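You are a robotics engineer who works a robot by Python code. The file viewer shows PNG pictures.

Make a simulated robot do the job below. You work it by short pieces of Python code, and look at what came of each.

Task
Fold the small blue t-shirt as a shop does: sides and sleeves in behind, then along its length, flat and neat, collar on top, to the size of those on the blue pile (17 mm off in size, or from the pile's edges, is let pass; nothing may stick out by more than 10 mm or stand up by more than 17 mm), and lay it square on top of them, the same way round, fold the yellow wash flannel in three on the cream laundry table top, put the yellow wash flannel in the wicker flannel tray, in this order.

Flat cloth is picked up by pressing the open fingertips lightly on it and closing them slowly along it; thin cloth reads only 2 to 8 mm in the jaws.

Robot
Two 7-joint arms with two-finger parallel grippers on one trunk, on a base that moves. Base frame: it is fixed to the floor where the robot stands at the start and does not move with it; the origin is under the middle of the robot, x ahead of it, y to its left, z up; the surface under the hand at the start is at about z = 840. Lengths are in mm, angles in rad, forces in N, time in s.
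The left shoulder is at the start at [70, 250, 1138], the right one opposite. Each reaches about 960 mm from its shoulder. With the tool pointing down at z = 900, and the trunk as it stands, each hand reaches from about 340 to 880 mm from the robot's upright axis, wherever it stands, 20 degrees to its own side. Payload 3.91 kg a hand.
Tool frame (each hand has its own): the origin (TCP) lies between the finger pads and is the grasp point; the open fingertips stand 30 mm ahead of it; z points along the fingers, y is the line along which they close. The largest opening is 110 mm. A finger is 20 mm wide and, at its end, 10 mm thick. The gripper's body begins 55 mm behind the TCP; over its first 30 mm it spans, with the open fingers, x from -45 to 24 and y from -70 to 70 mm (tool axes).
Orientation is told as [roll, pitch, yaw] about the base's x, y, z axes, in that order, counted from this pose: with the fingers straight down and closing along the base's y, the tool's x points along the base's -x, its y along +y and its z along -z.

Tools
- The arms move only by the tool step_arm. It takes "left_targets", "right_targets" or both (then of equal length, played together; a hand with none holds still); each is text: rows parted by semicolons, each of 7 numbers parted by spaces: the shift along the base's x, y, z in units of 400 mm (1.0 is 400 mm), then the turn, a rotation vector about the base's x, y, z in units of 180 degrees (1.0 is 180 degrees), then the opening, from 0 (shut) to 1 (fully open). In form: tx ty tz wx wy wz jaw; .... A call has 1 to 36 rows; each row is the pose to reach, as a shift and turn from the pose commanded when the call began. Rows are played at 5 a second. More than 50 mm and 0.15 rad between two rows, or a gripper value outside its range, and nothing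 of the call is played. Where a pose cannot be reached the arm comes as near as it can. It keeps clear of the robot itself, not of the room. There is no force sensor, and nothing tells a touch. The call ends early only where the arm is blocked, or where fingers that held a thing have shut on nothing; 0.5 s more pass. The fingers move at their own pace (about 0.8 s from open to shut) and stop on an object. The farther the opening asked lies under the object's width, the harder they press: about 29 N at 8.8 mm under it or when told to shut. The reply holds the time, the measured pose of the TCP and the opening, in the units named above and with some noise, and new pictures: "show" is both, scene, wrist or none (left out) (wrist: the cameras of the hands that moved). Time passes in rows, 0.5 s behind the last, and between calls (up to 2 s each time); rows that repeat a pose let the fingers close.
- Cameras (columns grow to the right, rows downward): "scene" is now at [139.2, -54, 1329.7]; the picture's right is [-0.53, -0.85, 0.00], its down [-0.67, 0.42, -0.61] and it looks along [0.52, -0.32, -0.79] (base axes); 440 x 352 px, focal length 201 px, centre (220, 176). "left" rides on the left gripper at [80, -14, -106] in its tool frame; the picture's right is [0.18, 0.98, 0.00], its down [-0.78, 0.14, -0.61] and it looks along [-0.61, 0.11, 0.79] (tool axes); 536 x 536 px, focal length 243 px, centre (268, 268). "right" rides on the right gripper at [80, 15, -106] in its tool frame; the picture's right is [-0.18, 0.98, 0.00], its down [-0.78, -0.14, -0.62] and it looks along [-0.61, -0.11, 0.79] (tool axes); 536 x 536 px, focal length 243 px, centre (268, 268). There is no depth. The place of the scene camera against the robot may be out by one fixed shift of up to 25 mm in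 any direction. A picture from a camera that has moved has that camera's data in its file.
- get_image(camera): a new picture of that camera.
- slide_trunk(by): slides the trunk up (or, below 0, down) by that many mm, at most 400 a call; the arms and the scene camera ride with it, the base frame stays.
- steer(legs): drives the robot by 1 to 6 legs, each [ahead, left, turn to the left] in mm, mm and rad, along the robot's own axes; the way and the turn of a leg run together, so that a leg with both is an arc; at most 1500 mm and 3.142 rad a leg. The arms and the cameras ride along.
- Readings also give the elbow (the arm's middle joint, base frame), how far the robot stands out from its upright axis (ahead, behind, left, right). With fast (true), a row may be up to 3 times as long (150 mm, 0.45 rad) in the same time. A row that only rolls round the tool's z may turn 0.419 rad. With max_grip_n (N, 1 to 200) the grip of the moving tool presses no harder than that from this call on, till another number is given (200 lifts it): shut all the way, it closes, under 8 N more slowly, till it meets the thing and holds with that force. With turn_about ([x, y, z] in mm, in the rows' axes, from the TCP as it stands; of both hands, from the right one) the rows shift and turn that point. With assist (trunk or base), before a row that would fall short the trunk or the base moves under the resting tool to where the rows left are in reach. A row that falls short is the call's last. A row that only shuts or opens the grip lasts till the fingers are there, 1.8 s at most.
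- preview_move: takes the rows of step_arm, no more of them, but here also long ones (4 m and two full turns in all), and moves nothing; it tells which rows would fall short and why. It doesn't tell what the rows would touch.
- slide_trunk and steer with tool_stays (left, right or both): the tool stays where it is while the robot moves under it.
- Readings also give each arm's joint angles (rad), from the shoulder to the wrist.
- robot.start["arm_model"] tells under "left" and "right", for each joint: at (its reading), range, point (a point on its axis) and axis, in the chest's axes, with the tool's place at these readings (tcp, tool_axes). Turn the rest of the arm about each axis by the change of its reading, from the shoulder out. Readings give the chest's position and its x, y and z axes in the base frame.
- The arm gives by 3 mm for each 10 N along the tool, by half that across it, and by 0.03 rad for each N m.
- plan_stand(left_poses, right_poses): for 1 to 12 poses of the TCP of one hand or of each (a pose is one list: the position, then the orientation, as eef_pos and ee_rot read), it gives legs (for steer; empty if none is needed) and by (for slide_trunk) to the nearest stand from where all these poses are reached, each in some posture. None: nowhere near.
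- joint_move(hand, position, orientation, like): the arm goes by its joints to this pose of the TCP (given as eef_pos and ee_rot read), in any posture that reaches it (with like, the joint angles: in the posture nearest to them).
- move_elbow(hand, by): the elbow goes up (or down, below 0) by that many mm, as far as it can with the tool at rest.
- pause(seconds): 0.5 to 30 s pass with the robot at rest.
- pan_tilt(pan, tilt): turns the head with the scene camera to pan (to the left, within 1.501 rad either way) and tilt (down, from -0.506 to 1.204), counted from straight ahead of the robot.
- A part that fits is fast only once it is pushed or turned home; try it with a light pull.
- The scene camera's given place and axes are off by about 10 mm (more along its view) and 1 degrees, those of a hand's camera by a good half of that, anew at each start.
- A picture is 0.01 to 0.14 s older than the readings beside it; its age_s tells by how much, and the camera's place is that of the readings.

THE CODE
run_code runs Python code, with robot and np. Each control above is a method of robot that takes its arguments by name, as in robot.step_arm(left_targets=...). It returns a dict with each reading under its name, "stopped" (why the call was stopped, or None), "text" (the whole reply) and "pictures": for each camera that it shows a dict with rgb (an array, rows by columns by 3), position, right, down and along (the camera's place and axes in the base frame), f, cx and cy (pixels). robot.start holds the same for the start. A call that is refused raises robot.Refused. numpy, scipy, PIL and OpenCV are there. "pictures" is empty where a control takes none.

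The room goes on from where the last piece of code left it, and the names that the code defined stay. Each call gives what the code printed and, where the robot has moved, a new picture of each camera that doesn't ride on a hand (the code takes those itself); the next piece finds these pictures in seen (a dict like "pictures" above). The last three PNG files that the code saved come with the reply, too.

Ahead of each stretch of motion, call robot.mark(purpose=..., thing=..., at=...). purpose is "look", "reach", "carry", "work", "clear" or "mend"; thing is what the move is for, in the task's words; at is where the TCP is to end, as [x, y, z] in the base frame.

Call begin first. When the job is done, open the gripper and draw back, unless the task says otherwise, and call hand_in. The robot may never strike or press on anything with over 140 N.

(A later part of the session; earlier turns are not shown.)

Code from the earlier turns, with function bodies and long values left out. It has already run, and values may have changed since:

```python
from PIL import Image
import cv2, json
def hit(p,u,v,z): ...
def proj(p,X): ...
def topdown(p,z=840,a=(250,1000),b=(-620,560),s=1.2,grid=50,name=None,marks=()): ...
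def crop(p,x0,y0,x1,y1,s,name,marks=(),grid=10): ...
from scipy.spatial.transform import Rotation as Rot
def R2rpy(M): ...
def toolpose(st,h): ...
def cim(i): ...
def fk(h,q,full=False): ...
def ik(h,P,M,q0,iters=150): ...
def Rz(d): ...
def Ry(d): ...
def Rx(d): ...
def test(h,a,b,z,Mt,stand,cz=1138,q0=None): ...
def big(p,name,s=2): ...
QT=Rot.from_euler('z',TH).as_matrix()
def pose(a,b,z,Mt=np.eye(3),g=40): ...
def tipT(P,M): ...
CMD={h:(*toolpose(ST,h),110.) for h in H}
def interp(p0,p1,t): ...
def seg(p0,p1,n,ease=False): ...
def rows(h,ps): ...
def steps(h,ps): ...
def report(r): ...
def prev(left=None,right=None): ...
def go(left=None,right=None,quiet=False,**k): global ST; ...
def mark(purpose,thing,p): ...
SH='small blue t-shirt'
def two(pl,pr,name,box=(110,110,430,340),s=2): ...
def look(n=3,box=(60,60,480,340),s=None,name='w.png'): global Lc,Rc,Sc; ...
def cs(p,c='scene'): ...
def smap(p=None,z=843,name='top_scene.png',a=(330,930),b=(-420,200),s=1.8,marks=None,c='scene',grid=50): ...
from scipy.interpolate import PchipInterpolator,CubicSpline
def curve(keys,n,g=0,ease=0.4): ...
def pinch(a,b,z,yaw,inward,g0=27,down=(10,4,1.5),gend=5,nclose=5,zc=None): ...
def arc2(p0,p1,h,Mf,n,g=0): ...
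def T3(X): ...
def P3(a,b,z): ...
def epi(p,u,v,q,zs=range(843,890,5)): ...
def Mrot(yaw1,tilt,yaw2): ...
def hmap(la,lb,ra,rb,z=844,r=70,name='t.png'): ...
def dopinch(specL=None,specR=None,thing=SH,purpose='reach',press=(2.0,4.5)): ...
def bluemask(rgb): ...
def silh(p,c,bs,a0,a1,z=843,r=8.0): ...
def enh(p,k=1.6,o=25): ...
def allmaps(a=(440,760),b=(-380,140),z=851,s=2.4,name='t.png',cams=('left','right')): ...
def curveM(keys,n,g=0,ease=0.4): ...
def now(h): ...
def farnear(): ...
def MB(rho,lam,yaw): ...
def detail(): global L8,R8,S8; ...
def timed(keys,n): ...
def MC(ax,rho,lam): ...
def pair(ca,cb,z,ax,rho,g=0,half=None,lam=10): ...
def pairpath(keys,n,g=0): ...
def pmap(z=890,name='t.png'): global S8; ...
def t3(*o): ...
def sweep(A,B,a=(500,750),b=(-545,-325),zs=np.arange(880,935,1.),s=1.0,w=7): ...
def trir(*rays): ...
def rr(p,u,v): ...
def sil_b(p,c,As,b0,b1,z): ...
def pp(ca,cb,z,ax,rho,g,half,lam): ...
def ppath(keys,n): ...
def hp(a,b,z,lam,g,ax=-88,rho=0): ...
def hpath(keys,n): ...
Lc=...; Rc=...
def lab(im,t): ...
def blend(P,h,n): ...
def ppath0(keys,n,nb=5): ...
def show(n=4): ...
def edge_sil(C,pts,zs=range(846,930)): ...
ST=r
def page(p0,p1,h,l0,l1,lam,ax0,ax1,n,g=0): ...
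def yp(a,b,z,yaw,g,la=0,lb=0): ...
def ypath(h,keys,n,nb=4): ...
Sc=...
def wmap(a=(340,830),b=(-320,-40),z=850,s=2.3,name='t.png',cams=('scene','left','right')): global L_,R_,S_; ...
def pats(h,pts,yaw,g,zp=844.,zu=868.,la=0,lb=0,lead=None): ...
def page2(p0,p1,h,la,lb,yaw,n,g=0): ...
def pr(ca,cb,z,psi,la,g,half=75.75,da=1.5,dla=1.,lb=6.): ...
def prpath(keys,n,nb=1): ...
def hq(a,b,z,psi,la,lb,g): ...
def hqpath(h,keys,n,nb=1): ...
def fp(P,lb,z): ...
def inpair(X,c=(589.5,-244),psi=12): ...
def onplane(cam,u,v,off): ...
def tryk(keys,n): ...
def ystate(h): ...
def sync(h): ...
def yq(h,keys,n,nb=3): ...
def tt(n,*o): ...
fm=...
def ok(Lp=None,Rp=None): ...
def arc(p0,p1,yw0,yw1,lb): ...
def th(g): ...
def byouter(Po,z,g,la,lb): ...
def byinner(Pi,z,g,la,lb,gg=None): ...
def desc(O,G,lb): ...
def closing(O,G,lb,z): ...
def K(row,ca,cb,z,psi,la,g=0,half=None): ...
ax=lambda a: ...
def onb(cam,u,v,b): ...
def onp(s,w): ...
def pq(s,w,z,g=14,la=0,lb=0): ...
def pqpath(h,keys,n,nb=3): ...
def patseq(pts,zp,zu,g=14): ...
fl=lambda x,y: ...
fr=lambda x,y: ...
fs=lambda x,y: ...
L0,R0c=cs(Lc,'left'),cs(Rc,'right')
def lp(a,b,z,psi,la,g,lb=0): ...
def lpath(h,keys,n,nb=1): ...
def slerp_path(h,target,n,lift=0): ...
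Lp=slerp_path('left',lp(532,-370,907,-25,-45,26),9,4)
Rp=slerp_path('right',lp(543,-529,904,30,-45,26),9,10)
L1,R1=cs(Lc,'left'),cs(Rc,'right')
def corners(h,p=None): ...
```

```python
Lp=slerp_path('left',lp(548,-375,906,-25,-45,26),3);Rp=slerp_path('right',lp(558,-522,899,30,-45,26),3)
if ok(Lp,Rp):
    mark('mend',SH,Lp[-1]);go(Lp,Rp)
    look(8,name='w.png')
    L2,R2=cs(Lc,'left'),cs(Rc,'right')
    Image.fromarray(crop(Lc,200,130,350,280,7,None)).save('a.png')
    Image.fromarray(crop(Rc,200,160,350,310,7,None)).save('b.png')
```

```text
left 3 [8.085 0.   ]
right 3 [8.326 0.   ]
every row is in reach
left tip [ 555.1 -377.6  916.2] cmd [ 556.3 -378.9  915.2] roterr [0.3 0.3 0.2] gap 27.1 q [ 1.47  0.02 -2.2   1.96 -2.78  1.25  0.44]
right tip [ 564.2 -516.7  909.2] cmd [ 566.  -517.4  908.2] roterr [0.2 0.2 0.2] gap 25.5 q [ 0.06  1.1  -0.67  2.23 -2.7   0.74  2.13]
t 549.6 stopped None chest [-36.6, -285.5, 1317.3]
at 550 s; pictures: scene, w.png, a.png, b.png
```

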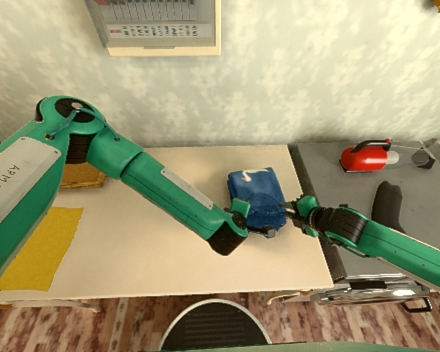

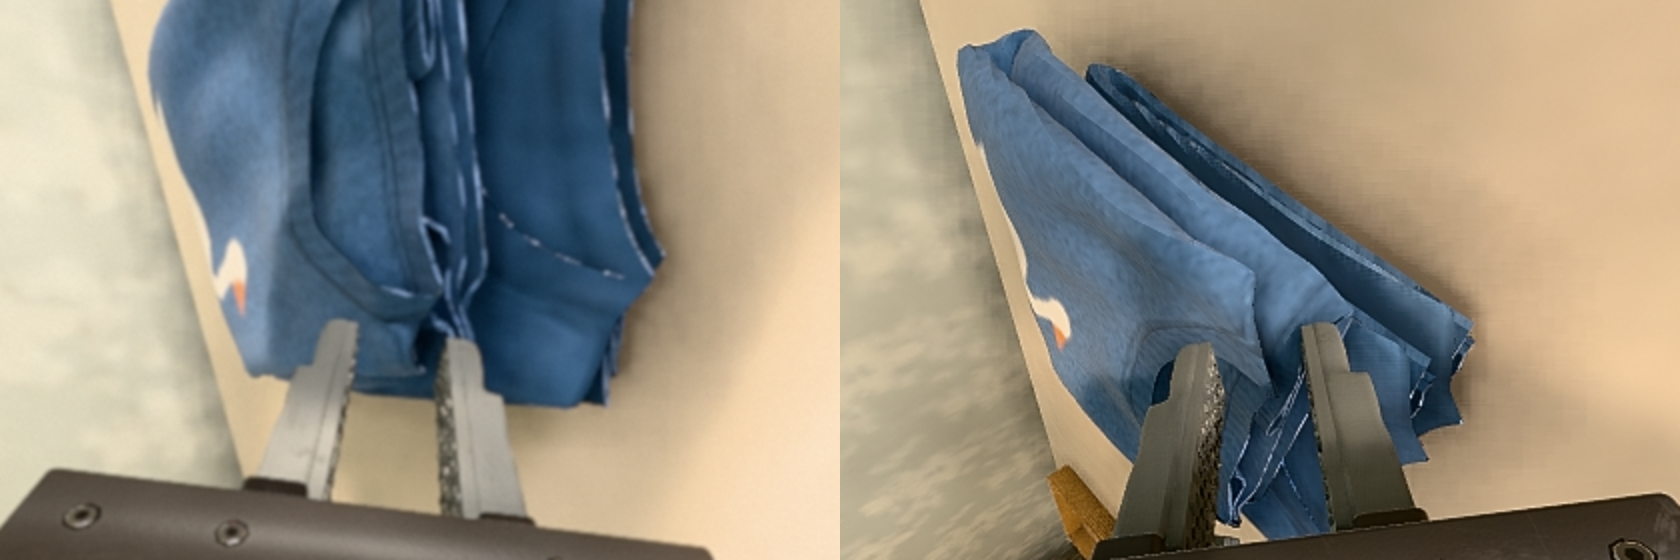

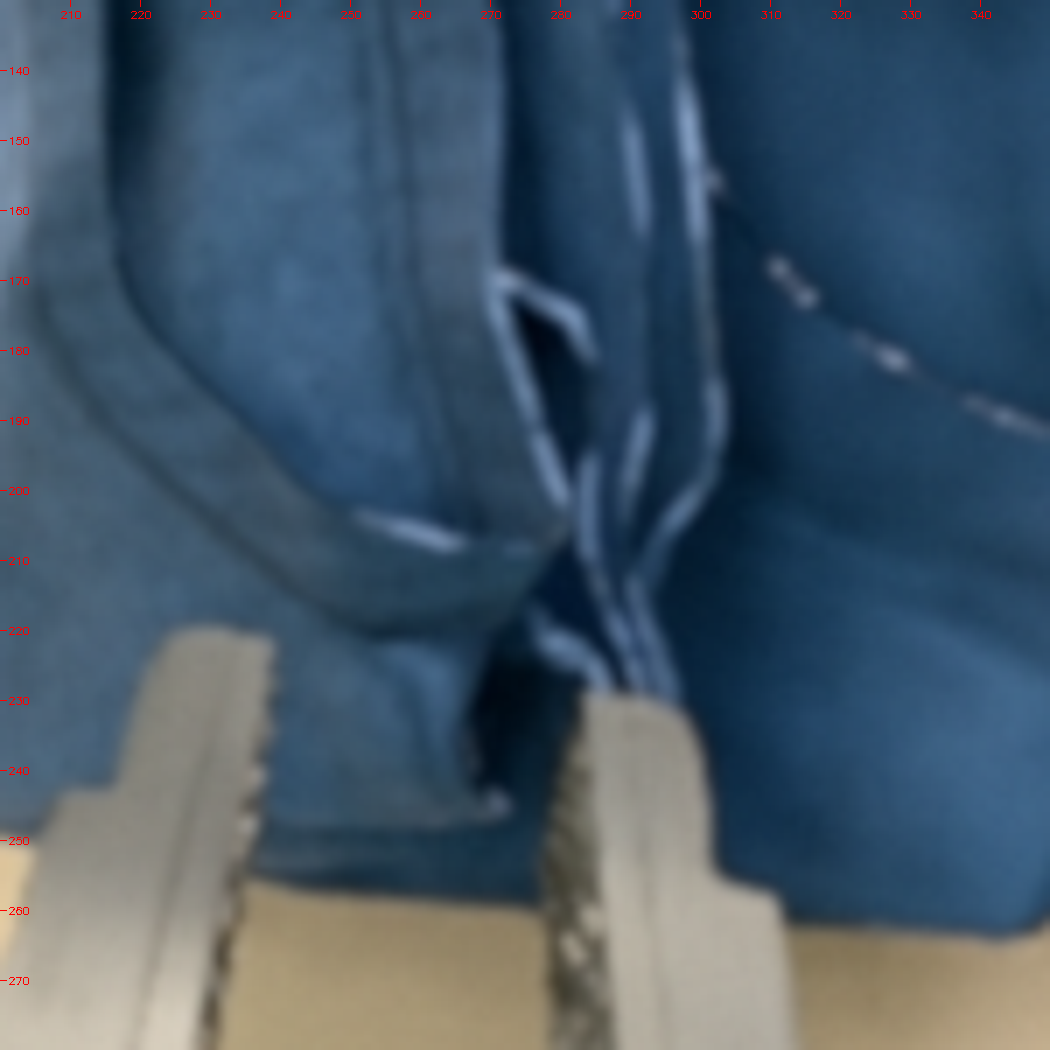

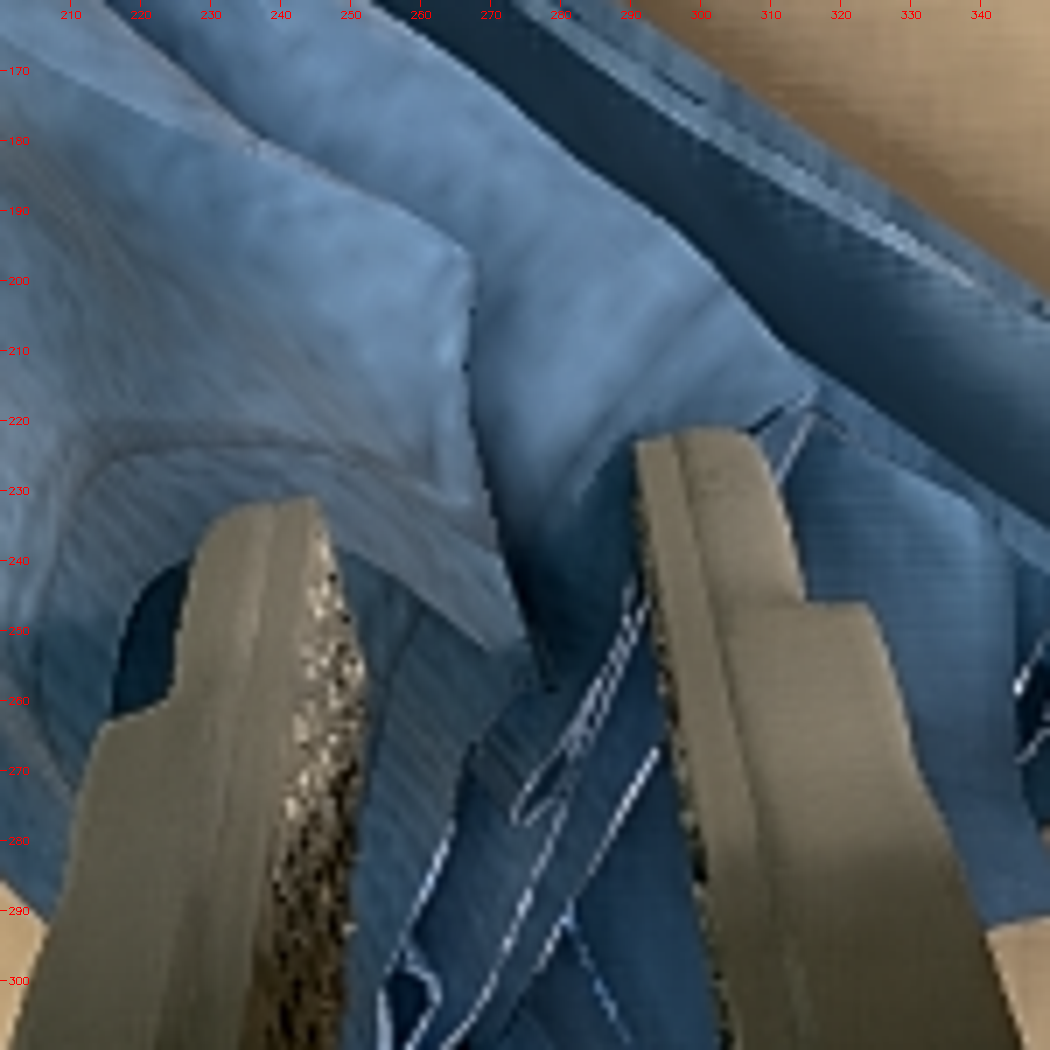

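```python
def flow(A,B,u,v,r=7,guess=(15,8),sr=10):
    a=cv2.resize(cv2.cvtColor(A['rgb'],cv2.COLOR_RGB2GRAY),None,fx=4,fy=4,interpolation=cv2.INTER_CUBIC).astype(np.float32)
    b=cv2.resize(cv2.cvtColor(B['rgb'],cv2.COLOR_RGB2GRAY),None,fx=4,fy=4,interpolation=cv2.INTER_CUBIC).astype(np.float32)
    x,y=int(round(u*4)),int(round(v*4));R=r*4;t=a[y-R:y+R,x-R:x+R];gx,gy=x+guess[0]*4,y+guess[1]*4;S=sr*4
    m=cv2.matchTemplate(b[gy-R-S:gy+R+S,gx-R-S:gx+R+S],t,cv2.TM_CCOEFF_NORMED);_,c,_,l=cv2.minMaxLoc(m)
    return (gx-S+l[0])/4,(gy-S+l[1])/4,round(c,2)
for n,u,v in [('Lneck',263,198),('Lsh',256,237),('Lnotch',254,214),('Lhemtop',261,213),('hem2',284,192),('hemflap',257,165),('pile',295,166),('front',216,180)]:
    u2,v2,c=flow(L1,L2,u,v,r=5);print(n,(u2,v2,c),t3((L1,u,v),(L2,u2,v2)),t3((L0,*proj(L0,P3(*t3((L1,u,v),(L2,u2,v2))[0]))),(L2,u2,v2))[0])
for n,u,v in [('Rsh',253,187),('Rneck',266,245),('Rmid',252,219),('hem',302,207),('flap',263,263)]:
    u2,v2,c=flow(R1,R2,u,v,r=5,guess=(12,12));print(n,(u2,v2,c),t3((R1,u,v),(R2,u2,v2)))
for h,C in (('left',L2),('right',R2)):
    for k,X in corners(h).items(): print(h,k,T3(X).round(1),proj(C,X).round(1))
```

```text
Lneck (280.0, 205.5, 0.81) (array([ 552.6, -395. ,  895. ]), [0.1, 0.1]) [ 552.8 -395.   894.8]
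Lsh (270.5, 245.0, 0.84) (array([ 571.2, -363. ,  890.2]), [0.3, 0.3]) [ 572.5 -362.7  888.7]
Lnotch (270.25, 221.5, 0.98) (array([ 559.1, -384.5,  899.7]), [0.3, 0.3]) [ 560.4 -384.4  898.2]
Lhemtop (277.25, 220.75, 0.96) (array([ 557.4, -384. ,  894.2]), [0.2, 0.2]) [ 558.3 -383.9  893.1]
hem2 (292.0, 196.0, 0.93) (array([ 677.9, -379.8,  728.1]), [0.5, 0.5]) [ 673.  -380.1  734.3]
hemflap (273.5, 170.0, 0.93) (array([ 561.5, -417.7,  888.4]), [0.2, 0.2]) [ 562.5 -417.8  887.2]
pile (311.0, 168.25, 0.89) (array([ 564.4, -414.8,  840.2]), [0.9, 0.9]) [ 570.5 -415.5  831.5]
front (237.5, 198.0, 0.54) (array([ 511.2, -410.6,  961.8]), [1.3, 1.3]) [ 506.5 -410.1  966.5]
Rsh (266.75, 197.0, 0.97) (array([ 582.1, -532.7,  899.6]), [0.1, 0.1])
Rneck (274.25, 252.5, 0.75) (array([ 589.3, -418. ,  846.8]), [0.4, 0.4])
Rmid (265.0, 230.75, 0.95) (array([ 572.5, -515.5,  905.6]), [0.2, 0.2])
hem (316.5, 215.5, 0.8) (array([ 563.4, -508.4,  858.7]), [0.4, 0.4])
flap (273.75, 281.0, 0.47) (array([ 546.2, -506.1,  919.8]), [1.1, 1.1])
left (1, 1) [ 542.2 -382.9  906.7] [281.8 228.2]
left (1, -1) [ 550.3 -364.6  906.5] [275.6 253.4]
left (-1, 1) [ 559.8 -390.6  925.8] [239.5 221.3]
left (-1, -1) [ 568.  -372.3  925.6] [236.4 247.4]
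right (1, 1) [ 561.6 -529.9  900.2] [289.5 223.2]
right (1, -1) [ 551.3 -512.8  900.1] [293.6 251.7]
right (-1, 1) [ 577.  -520.6  918.2] [246.2 230.4]
right (-1, -1) [ 566.8 -503.4  918.1] [253.5 257.9]
at 550 s; pictures: none, as the robot has not moved
```

```python
Lp=lpath('left',[(0,548,-375,906,-25,-45,26),(2,557,-376,898,-25,-45,26),(3,562,-377,893.5,-25,-45,26),(4,567,-379.5,892.7,-25,-45,26),(6,574,-383,893,-25,-45,26)],6)
Rp=lpath('right',[(0,558,-522,899,30,-45,26),(2,565,-521,895,30,-45,26),(4,574,-518,894.5,30,-45,26),(6,582,-514,895,30,-45,26)],6)
if ok(Lp,Rp):
    mark('mend',SH,Lp[-1]);go(Lp,Rp)
    look(6,name='w.png')
    L3,R3=cs(Lc,'left'),cs(Rc,'right')
    Image.fromarray(np.hstack([crop(Lc,200,150,350,300,5,None),crop(Rc,200,160,350,310,5,None)])).save('a.png')
```

```text
left 6 [6.801 0.   ]
right 6 [4.897 0.   ]
every row is in reach
left tip [ 580.5 -384.8  903. ] cmd [ 582.3 -386.9  902.2] roterr [0.4 0.  0.2] gap 23.8 q [ 1.45  0.01 -2.2   1.87 -2.79  1.18  0.41]
right tip [ 587.9 -508.7  905.6] cmd [ 590.  -509.4  904.2] roterr [0.2 0.1 0.2] gap 25.3 q [ 0.14  1.04 -0.71  2.17 -2.67  0.76  2.08]
t 552.1 stopped None chest [-36.6, -285.3, 1318.3]
at 552 s; pictures: scene, w.png, a.png
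```

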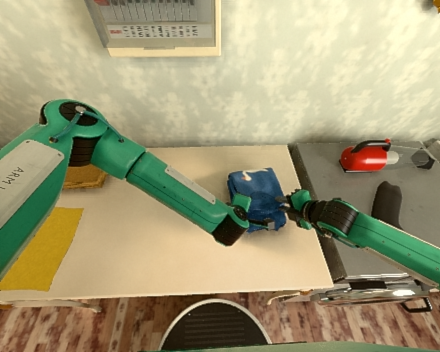

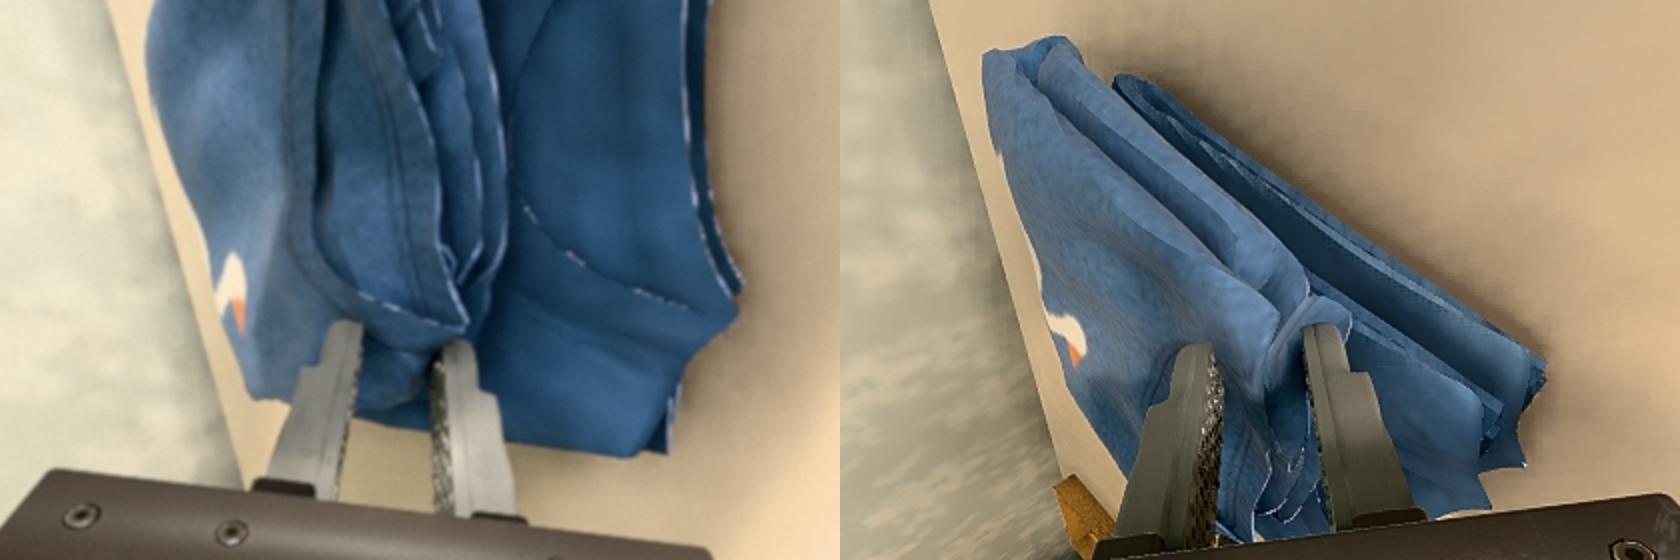

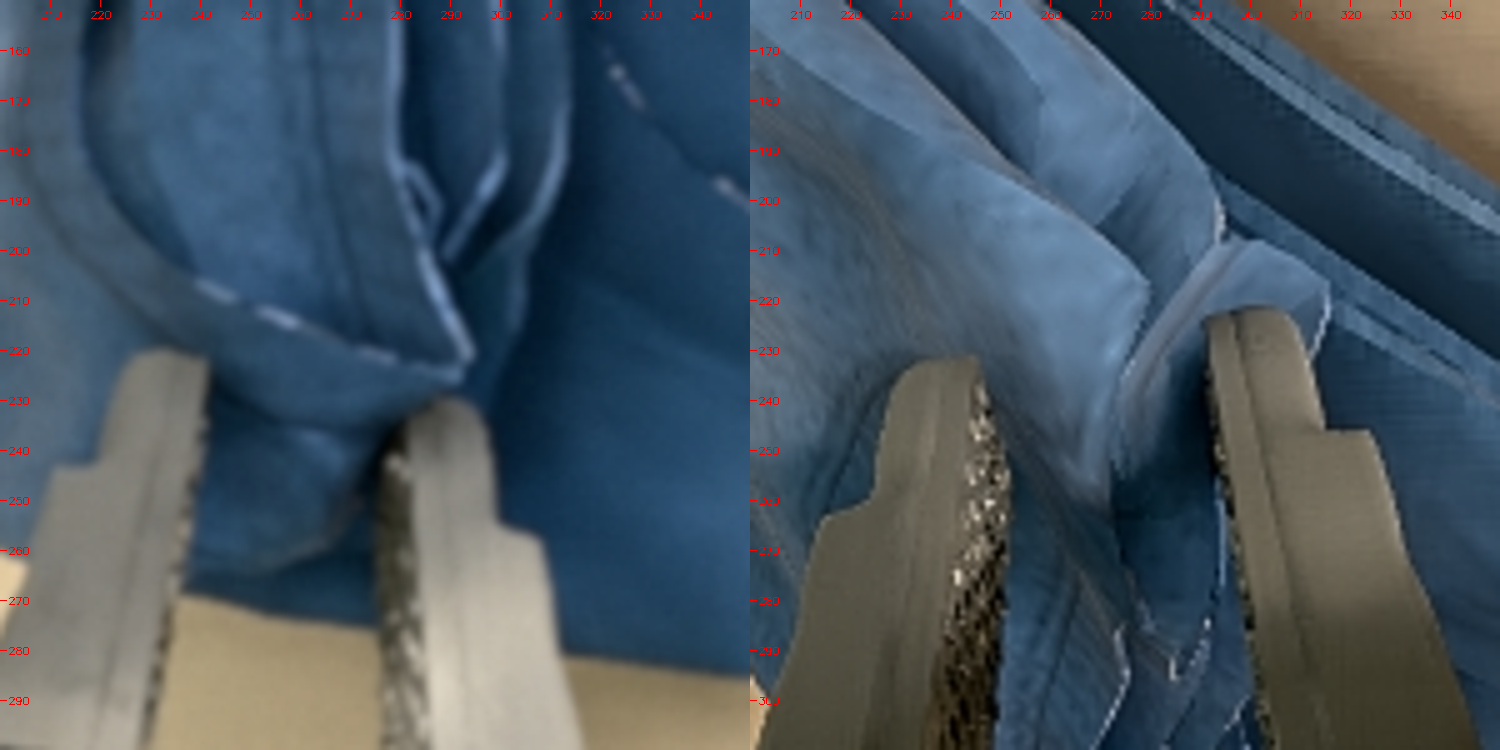

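```python
Lp=lpath('left',[(0,574,-383,893,-25,-45,26),(2,568,-380,892.3,-25,-45,26),(6,555,-375,892.3,-25,-45,26)],6)
Rp=lpath('right',[(0,582,-514,895,30,-45,26),(2,575,-517.5,894,30,-45,26),(6,560,-523,893.5,30,-45,26)],6)
if ok(Lp,Rp):
    mark('mend',SH,Lp[-1]);go(Lp,Rp)
    look(6,name='w.png')
    L4,R4=cs(Lc,'left'),cs(Rc,'right')
    Image.fromarray(np.hstack([crop(Lc,200,150,350,300,5,None),crop(Rc,200,160,350,310,5,None)])).save('a.png')
```

```text
left 6 [3.556 0.   ]
right 6 [4.052 0.   ]
every row is in reach
left tip [ 562.3 -377.   902.7] cmd [ 563.3 -378.9  901.5] roterr [-0.1  0.1  0.2] gap 26.8 q [ 1.45  0.02 -2.22  1.93 -2.81  1.22  0.45]
right tip [ 566.2 -517.4  904.4] cmd [ 568.  -518.4  902.7] roterr [0.3 0.1 0.2] gap 24.9 q [ 0.06  1.09 -0.68  2.21 -2.71  0.72  2.12]
t 554.4 stopped None chest [-36.7, -285.1, 1318.7]
at 554 s; pictures: scene, w.png, a.png
```

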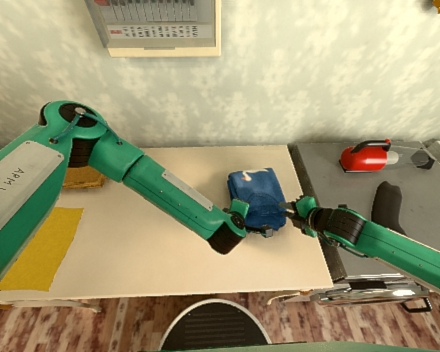

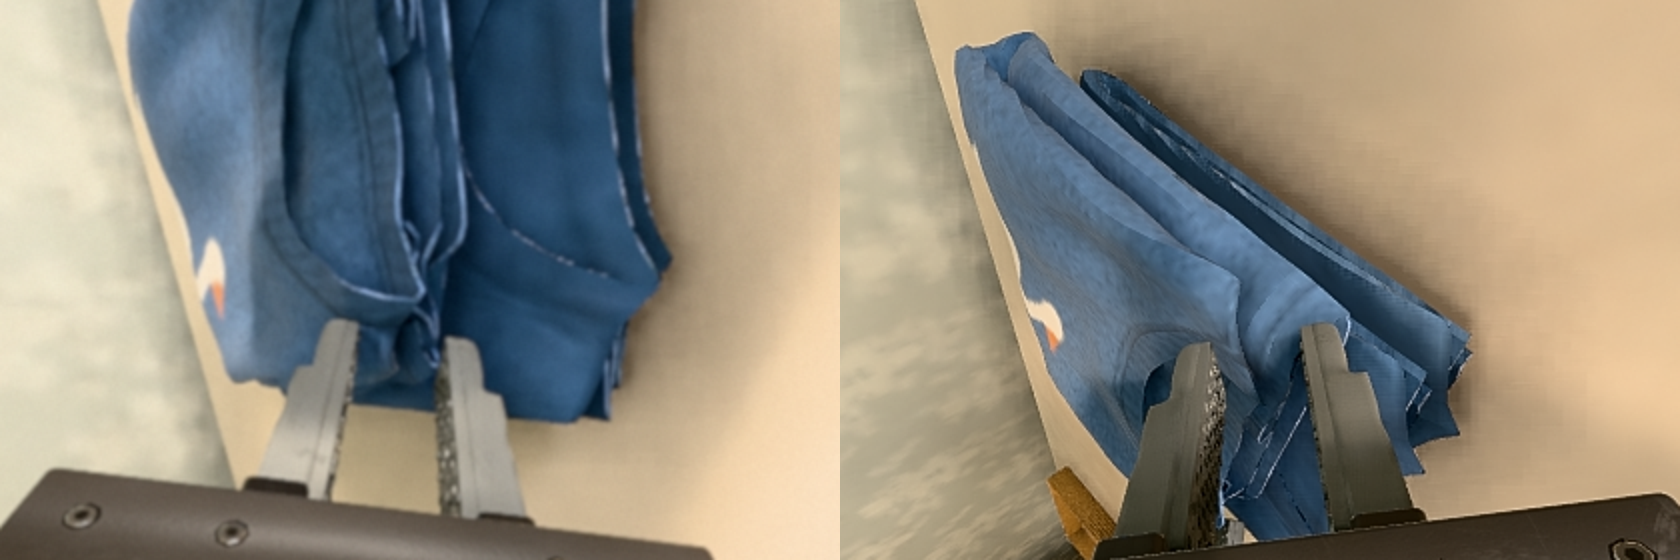

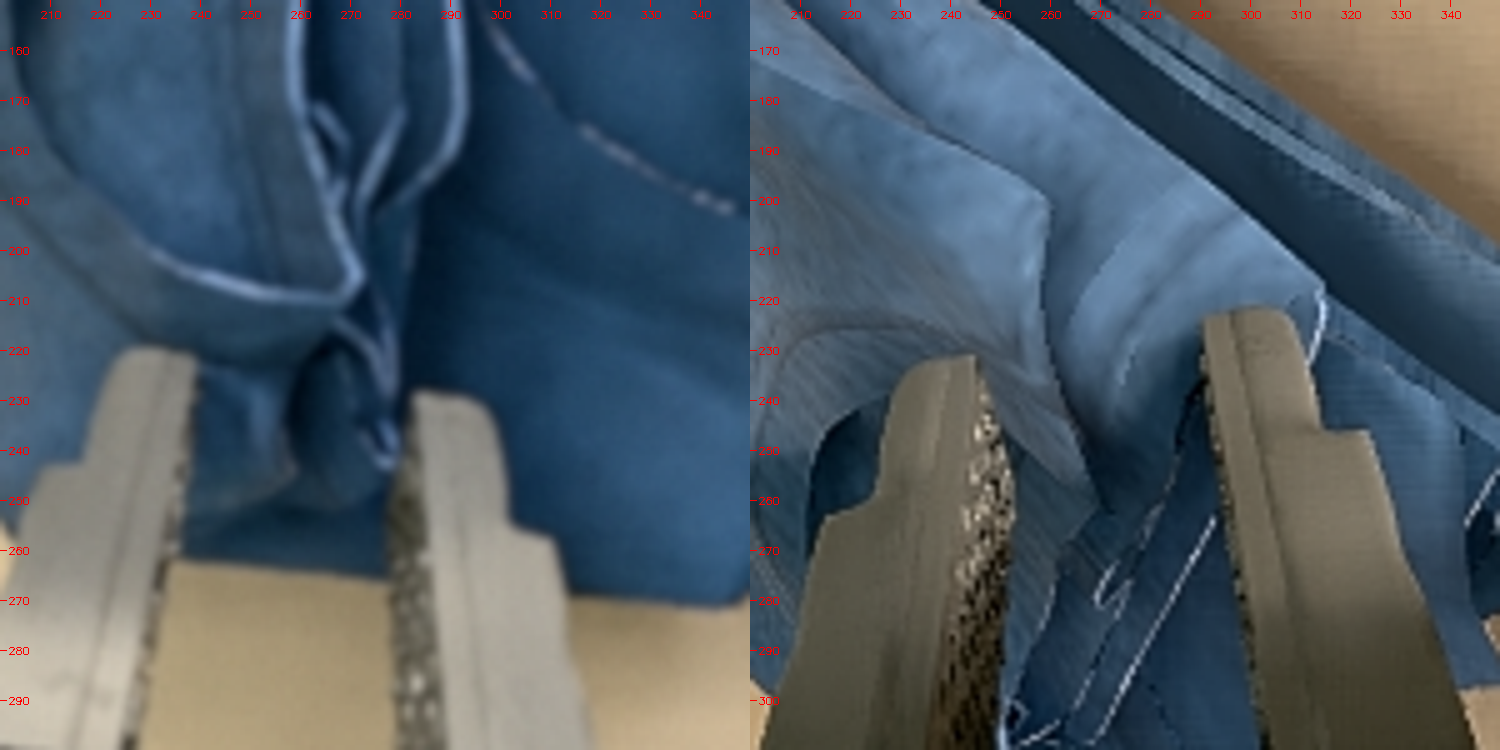

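```python
Lp=slerp_path('left',hq(572,-388,935,-60,0,4,28),9,6);Rp=slerp_path('right',hq(574,-520,930,30,-8,-6,28),9,6)
for p,q in zip(Lp,Rp): print(tipT(p[0],p[1]).round(),tipT(q[0],q[1]).round())
# body clearance estimate
def bodypts(p,h):
    P,M,_=p;pts=[]
    for z in (-55,-85,-130):
        for x in (-45,-10,24):
            for y in np.linspace(-70,70,8): pts.append(P+M@np.array([x,y,z]))
    c=np.array([80,-14 if h=='left' else 15,-106])
    for d in np.array(np.meshgrid([-20,20],[-22,22],[-25,10])).reshape(3,-1).T: pts.append(P+M@(c+d))
    return np.array(pts)
def clear(Lp,Rp): return [round(float(np.linalg.norm(bodypts(l,'left')[:,None]-bodypts(r,'right')[None],axis=-1).min())) for l,r in zip(Lp,Rp)]
print(clear(Lp,Rp));print(ok(Lp,Rp))
Lp=slerp_path('left',hq(566,-380,935,-60,0,10,28),9,6);Rp=slerp_path('right',hq(574,-522,930,30,-8,-8,28),9,6);print(clear(Lp,Rp))
Lp=slerp_path('left',hq(560,-370,940,-70,0,15,28),9,6);print(clear(Lp,Rp))
```

```text
[ 564. -379.  905.] [ 568. -518.  906.]
[ 564. -380.  910.] [ 569. -519.  910.]
[ 566. -381.  915.] [ 570. -519.  915.]
[ 567. -383.  921.] [ 570. -519.  920.]
[ 568. -384.  927.] [ 571. -519.  925.]
[ 570. -386.  932.] [ 572. -520.  928.]
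[ 571. -387.  935.] [ 573. -520.  930.]
[ 572. -388.  936.] [ 574. -520.  931.]
[ 572. -388.  935.] [ 574. -520.  930.]
[71, 71, 65, 53, 42, 30, 20, 14, 13]
left 9 [8.734 0.128]
right 9 [6.934 0.083]
every row is in reach
True
[73, 74, 71, 62, 53, 44, 35, 28, 24]
[75, 79, 73, 66, 59, 51, 44, 39, 36]
at 554 s; pictures: scene
```

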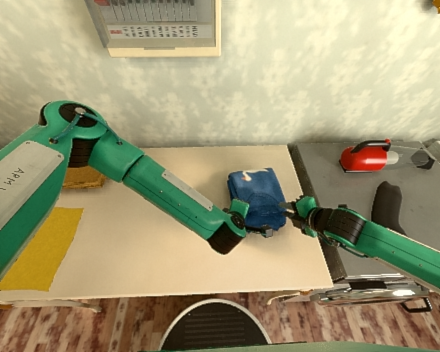

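```python
Lp=slerp_path('left',yp(572,-380,938,15,28,-5,16),9,6);Rp=slerp_path('right',hq(574,-522,930,30,-8,-8,28),9,6);print(clear(Lp,Rp))
if ok(Lp,Rp) and min(clear(Lp,Rp))>35:
    mark('mend',SH,Lp[-1]);go(Lp,Rp)
    show(6)
    L5,R5=cs(Lc,'left'),cs(Rc,'right')
    Image.fromarray(crop(Lc,170,110,400,300,6,None)).save('a.png');Image.fromarray(crop(Rc,170,110,400,300,6,None)).save('b.png')
```

```text
[78, 79, 73, 68, 63, 60, 59, 54, 49]
left 9 [8.309 0.129]
right 9 [6.938 0.084]
every row is in reach
left tip [ 570.8 -379.6  939.6] cmd [ 572. -380.  938.] roterr [ 0.1  0.2 -0. ] gap 26.8 q [ 1.76  0.01 -2.23  1.75 -1.64  0.63 -1.15]
right tip [ 572.  -521.5  931.2] cmd [ 574. -522.  930.] roterr [ 0.3 -0.1  0.1] gap 28.5 q [ 0.58  0.95 -0.83  2.04 -2.01  1.49  1.9 ]
t 556.7 stopped None chest [-35.6, -285.8, 1319.1]
at 557 s; pictures: scene, w.png, a.png, b.png
```

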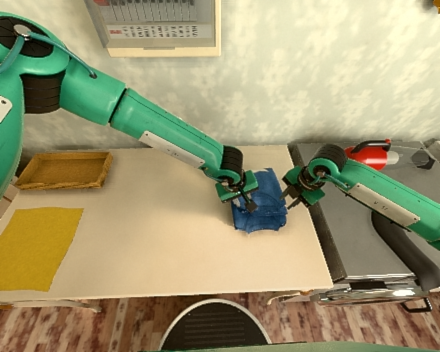

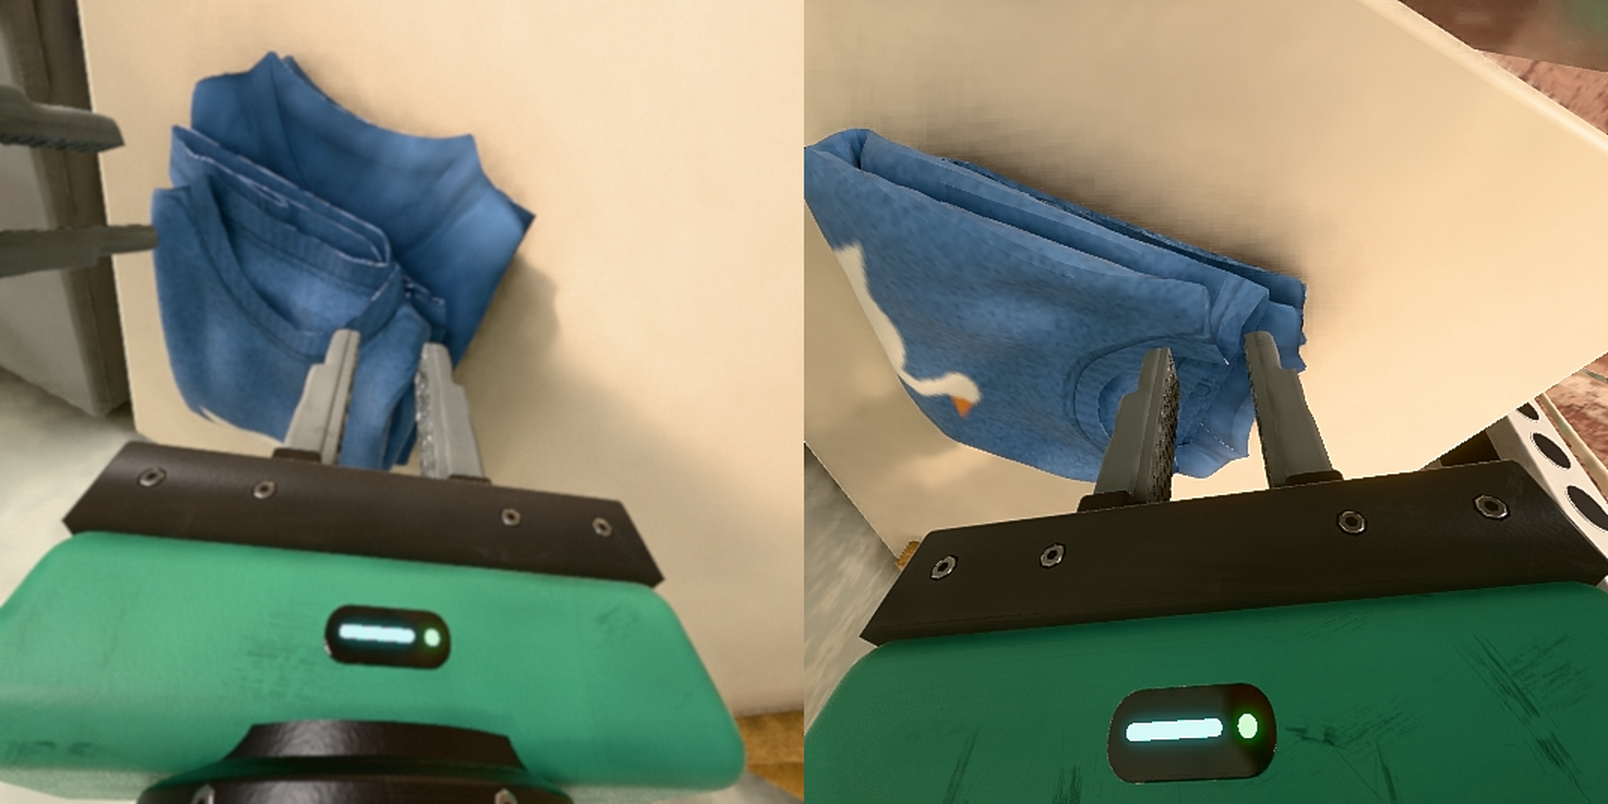

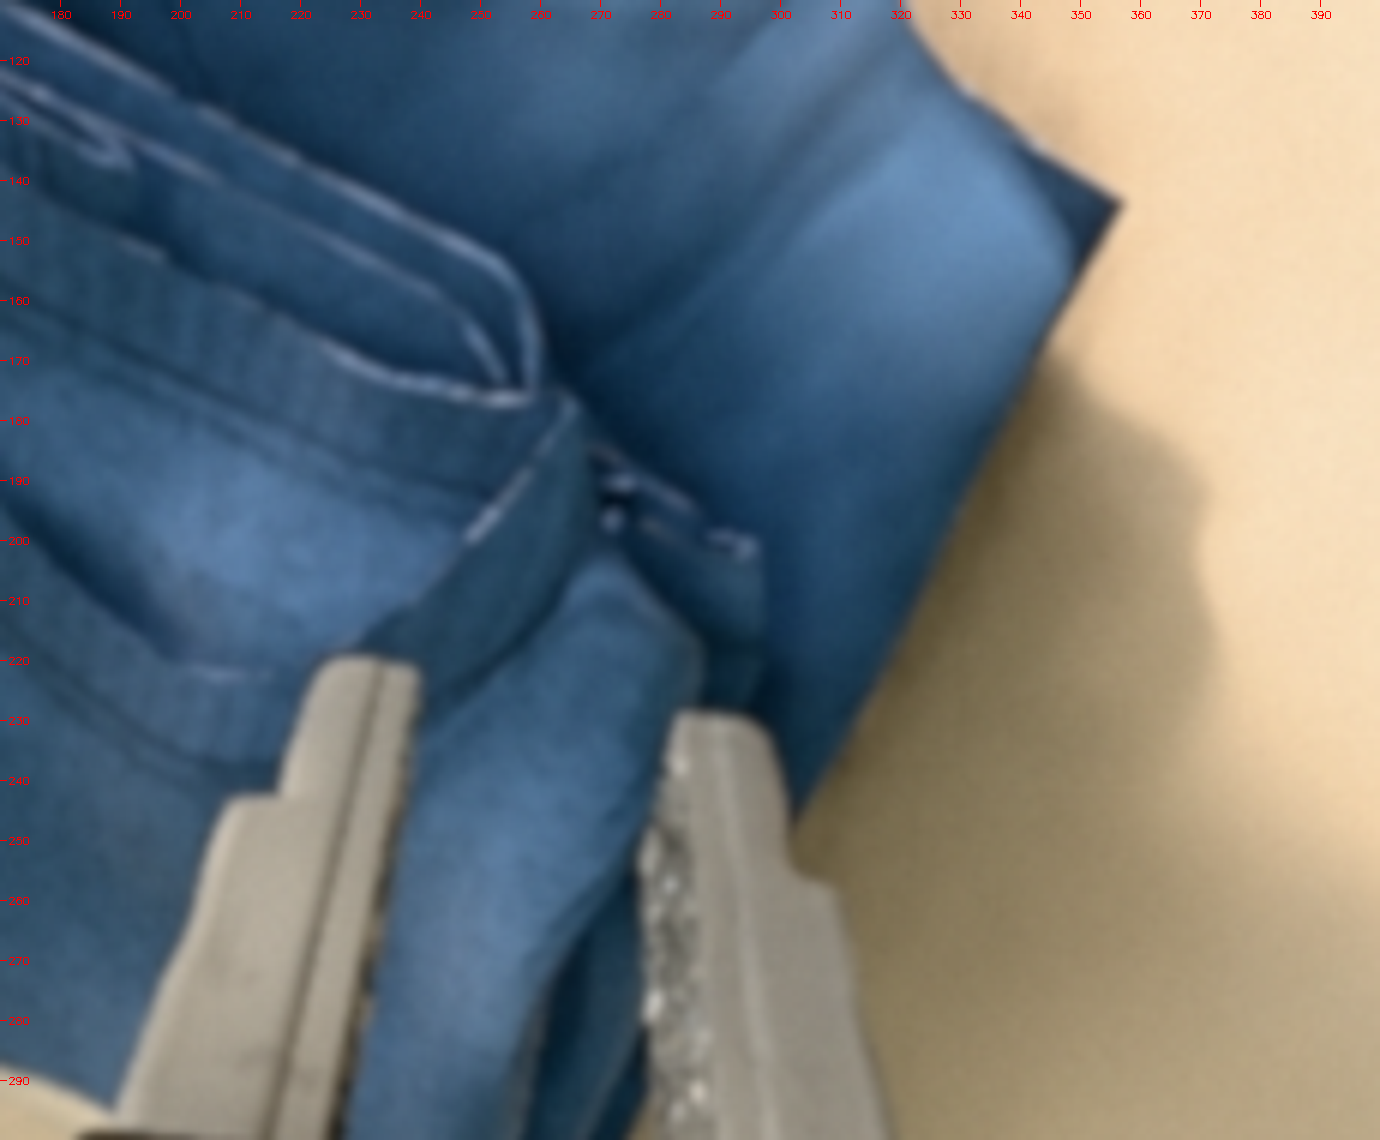

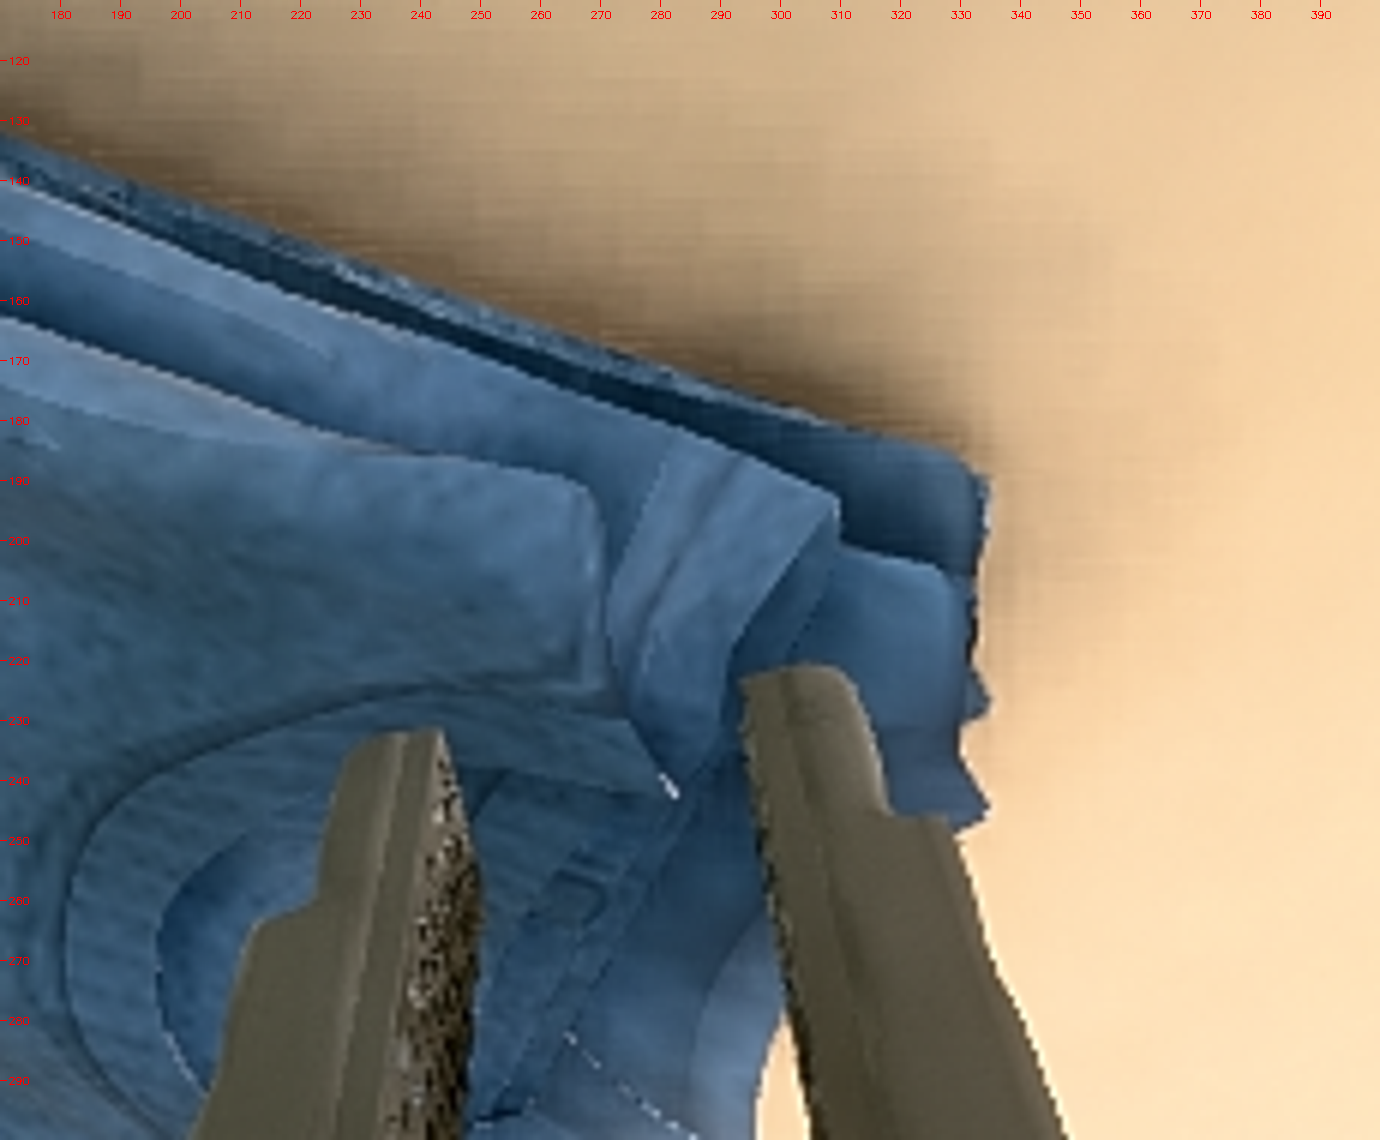

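```python
tt('Lneck',(L4,271.5,206),(L5,264.5,176));tt('Lnotch',(L4,262,222),(L5,270,202));tt('Lsh',(L4,259,244),(L5,287,222));tt('Lhem',(L4,278.5,243),(L5,296,201))
tt('Lcollar',(L4,232,202.5),(L5,236,212));tt('Lhemarch',(L4,267,214),(L5,272,196))
tt('Rsh',(R4,260,212),(R5,268,191));tt('Rneck',(R4,270,271),(R5,283,243));tt('Rmid',(R4,257,233),(R5,268,225));tt('Rhem',(R4,315,218),(R5,310,192.5));tt('Rcrest',(R4,267,232),(R5,274,208))
Image.fromarray(np.hstack([topdown(L5,z=z,a=(480,680),b=(-560,-330),s=3.4,grid=20,marks=fm('left',28)) for z in (900,)]+[topdown(R5,z=900,a=(480,680),b=(-560,-330),s=3.4,grid=20,marks=fm('right',28))])).save('t.png')
Image.fromarray(crop(Lc,80,20,380,320,4,None)).save('a.png')
```

```text
Lneck [ 546.5 -398.4  903.7] [0.6, 0.6]
Lnotch [ 564.7 -386.9  896.3] [1.2, 1.2]
Lsh [ 575.5 -368.3  891.2] [0.4, 0.4]
Lhem [ 556.8 -370.7  889.9] [0.2, 0.2]
Lcollar [ 577.7 -403.6  910.2] [3.5, 3.5]
Lhemarch [ 563.4 -389.7  890.6] [0.7, 0.7]
Rsh [ 581.4 -532.1  902.5] [2.9, 2.9]
Rneck [ 557.4 -502.3  908.9] [2.1, 2.1]
Rmid [ 575.4 -515.1  907.1] [1.6, 1.6]
Rhem [ 554.6 -537.1  886.5] [0.4, 0.4]
Rcrest [ 573.  -521.8  901.9] [2.8, 2.8]
at 557 s; pictures: t.png, a.png
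```

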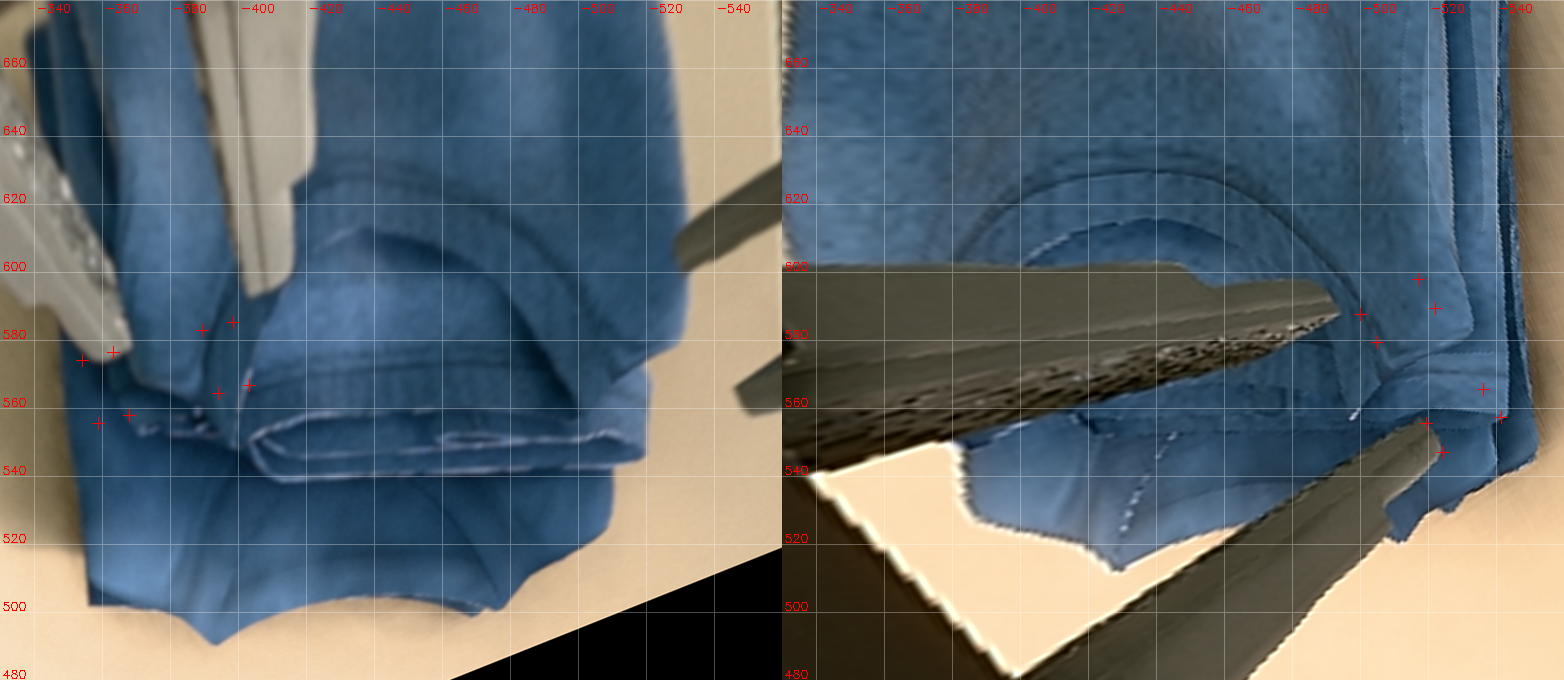

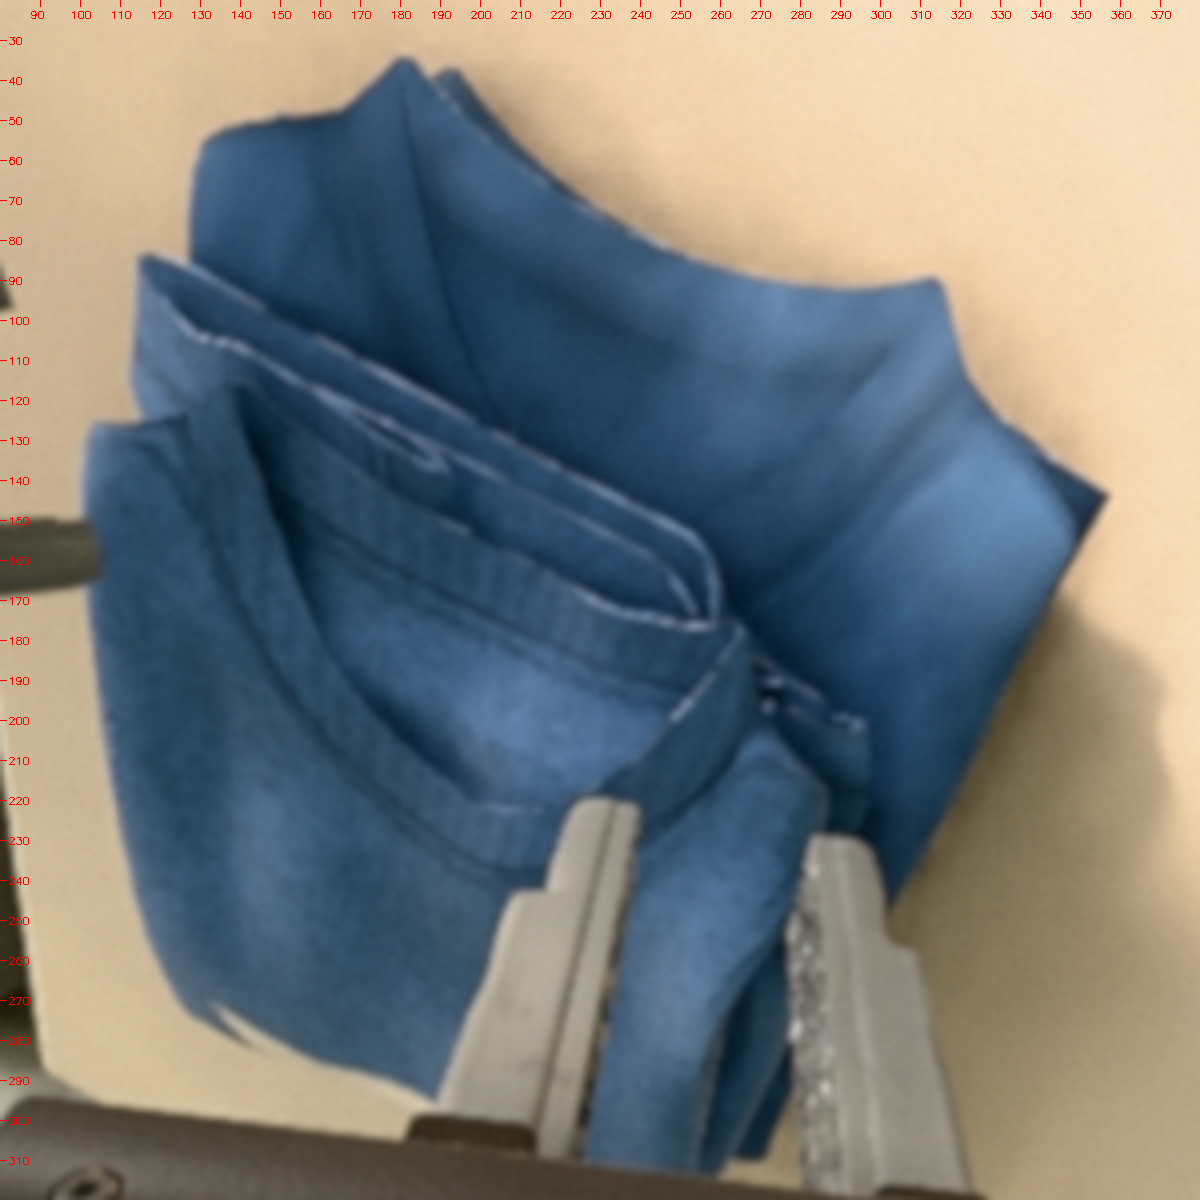

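```python
tt('Rneck',(L5,139,116),(R5,283,243));tt('Rmid',(L5,125,127),(R5,269,225));tt('Rsh',(L5,104,126),(R5,269,191));tt('Rhem',(L5,116,84),(R5,310,192.5));tt('kink',(L5,129,104),(R5,292,218));tt('flapend',(L5,190,136),(R5,271,259))
for n in [(L5,150,150),(L5,146,135),(L5,160,168),(L5,170,183)]:
    print([T3(hit(*n,z)).round(1) for z in (905,910)])
for n in [(R5,256,238),(R5,270,240),(R5,230,236)]:
    print([T3(hit(*n,z)).round(1) for z in (905,910)])
Image.fromarray(crop(Rc,230,180,340,300,9,None)).save('b.png');Image.fromarray(crop(Lc,90,70,210,190,9,None)).save('a.png')
```

```text
Rneck [ 556.7 -498.7  901.7] [0.4, 0.4]
Rmid [ 571.4 -509.8  900.9] [1.5, 1.5]
Rsh [ 581.4 -531.9  896.5] [0.6, 0.6]
Rhem [ 552.8 -534.4  881.5] [0.3, 0.3]
kink [ 557.4 -515.4  891. ] [0.4, 0.4]
flapend [ 555.4 -465.5  888.6] [0.0, 0.0]
[array([ 573.9, -485.6,  905. ]), array([ 571.1, -482.2,  910. ])]
[array([ 564.8, -489.9,  905. ]), array([ 562.3, -486.3,  910. ])]
[array([ 583.2, -475.8,  905. ]), array([ 580.1, -472.7,  910. ])]
[array([ 590.7, -465.7,  905. ]), array([ 587.4, -462.9,  910. ])]
[array([ 577.9, -496.8,  905. ]), array([ 578.6, -501.1,  910. ])]
[array([ 567.8, -499.6,  905. ]), array([ 568.8, -503.8,  910. ])]
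[array([ 596.3, -489.8,  905. ]), array([ 596.3, -494.4,  910. ])]
at 557 s; pictures: b.png, a.png
```

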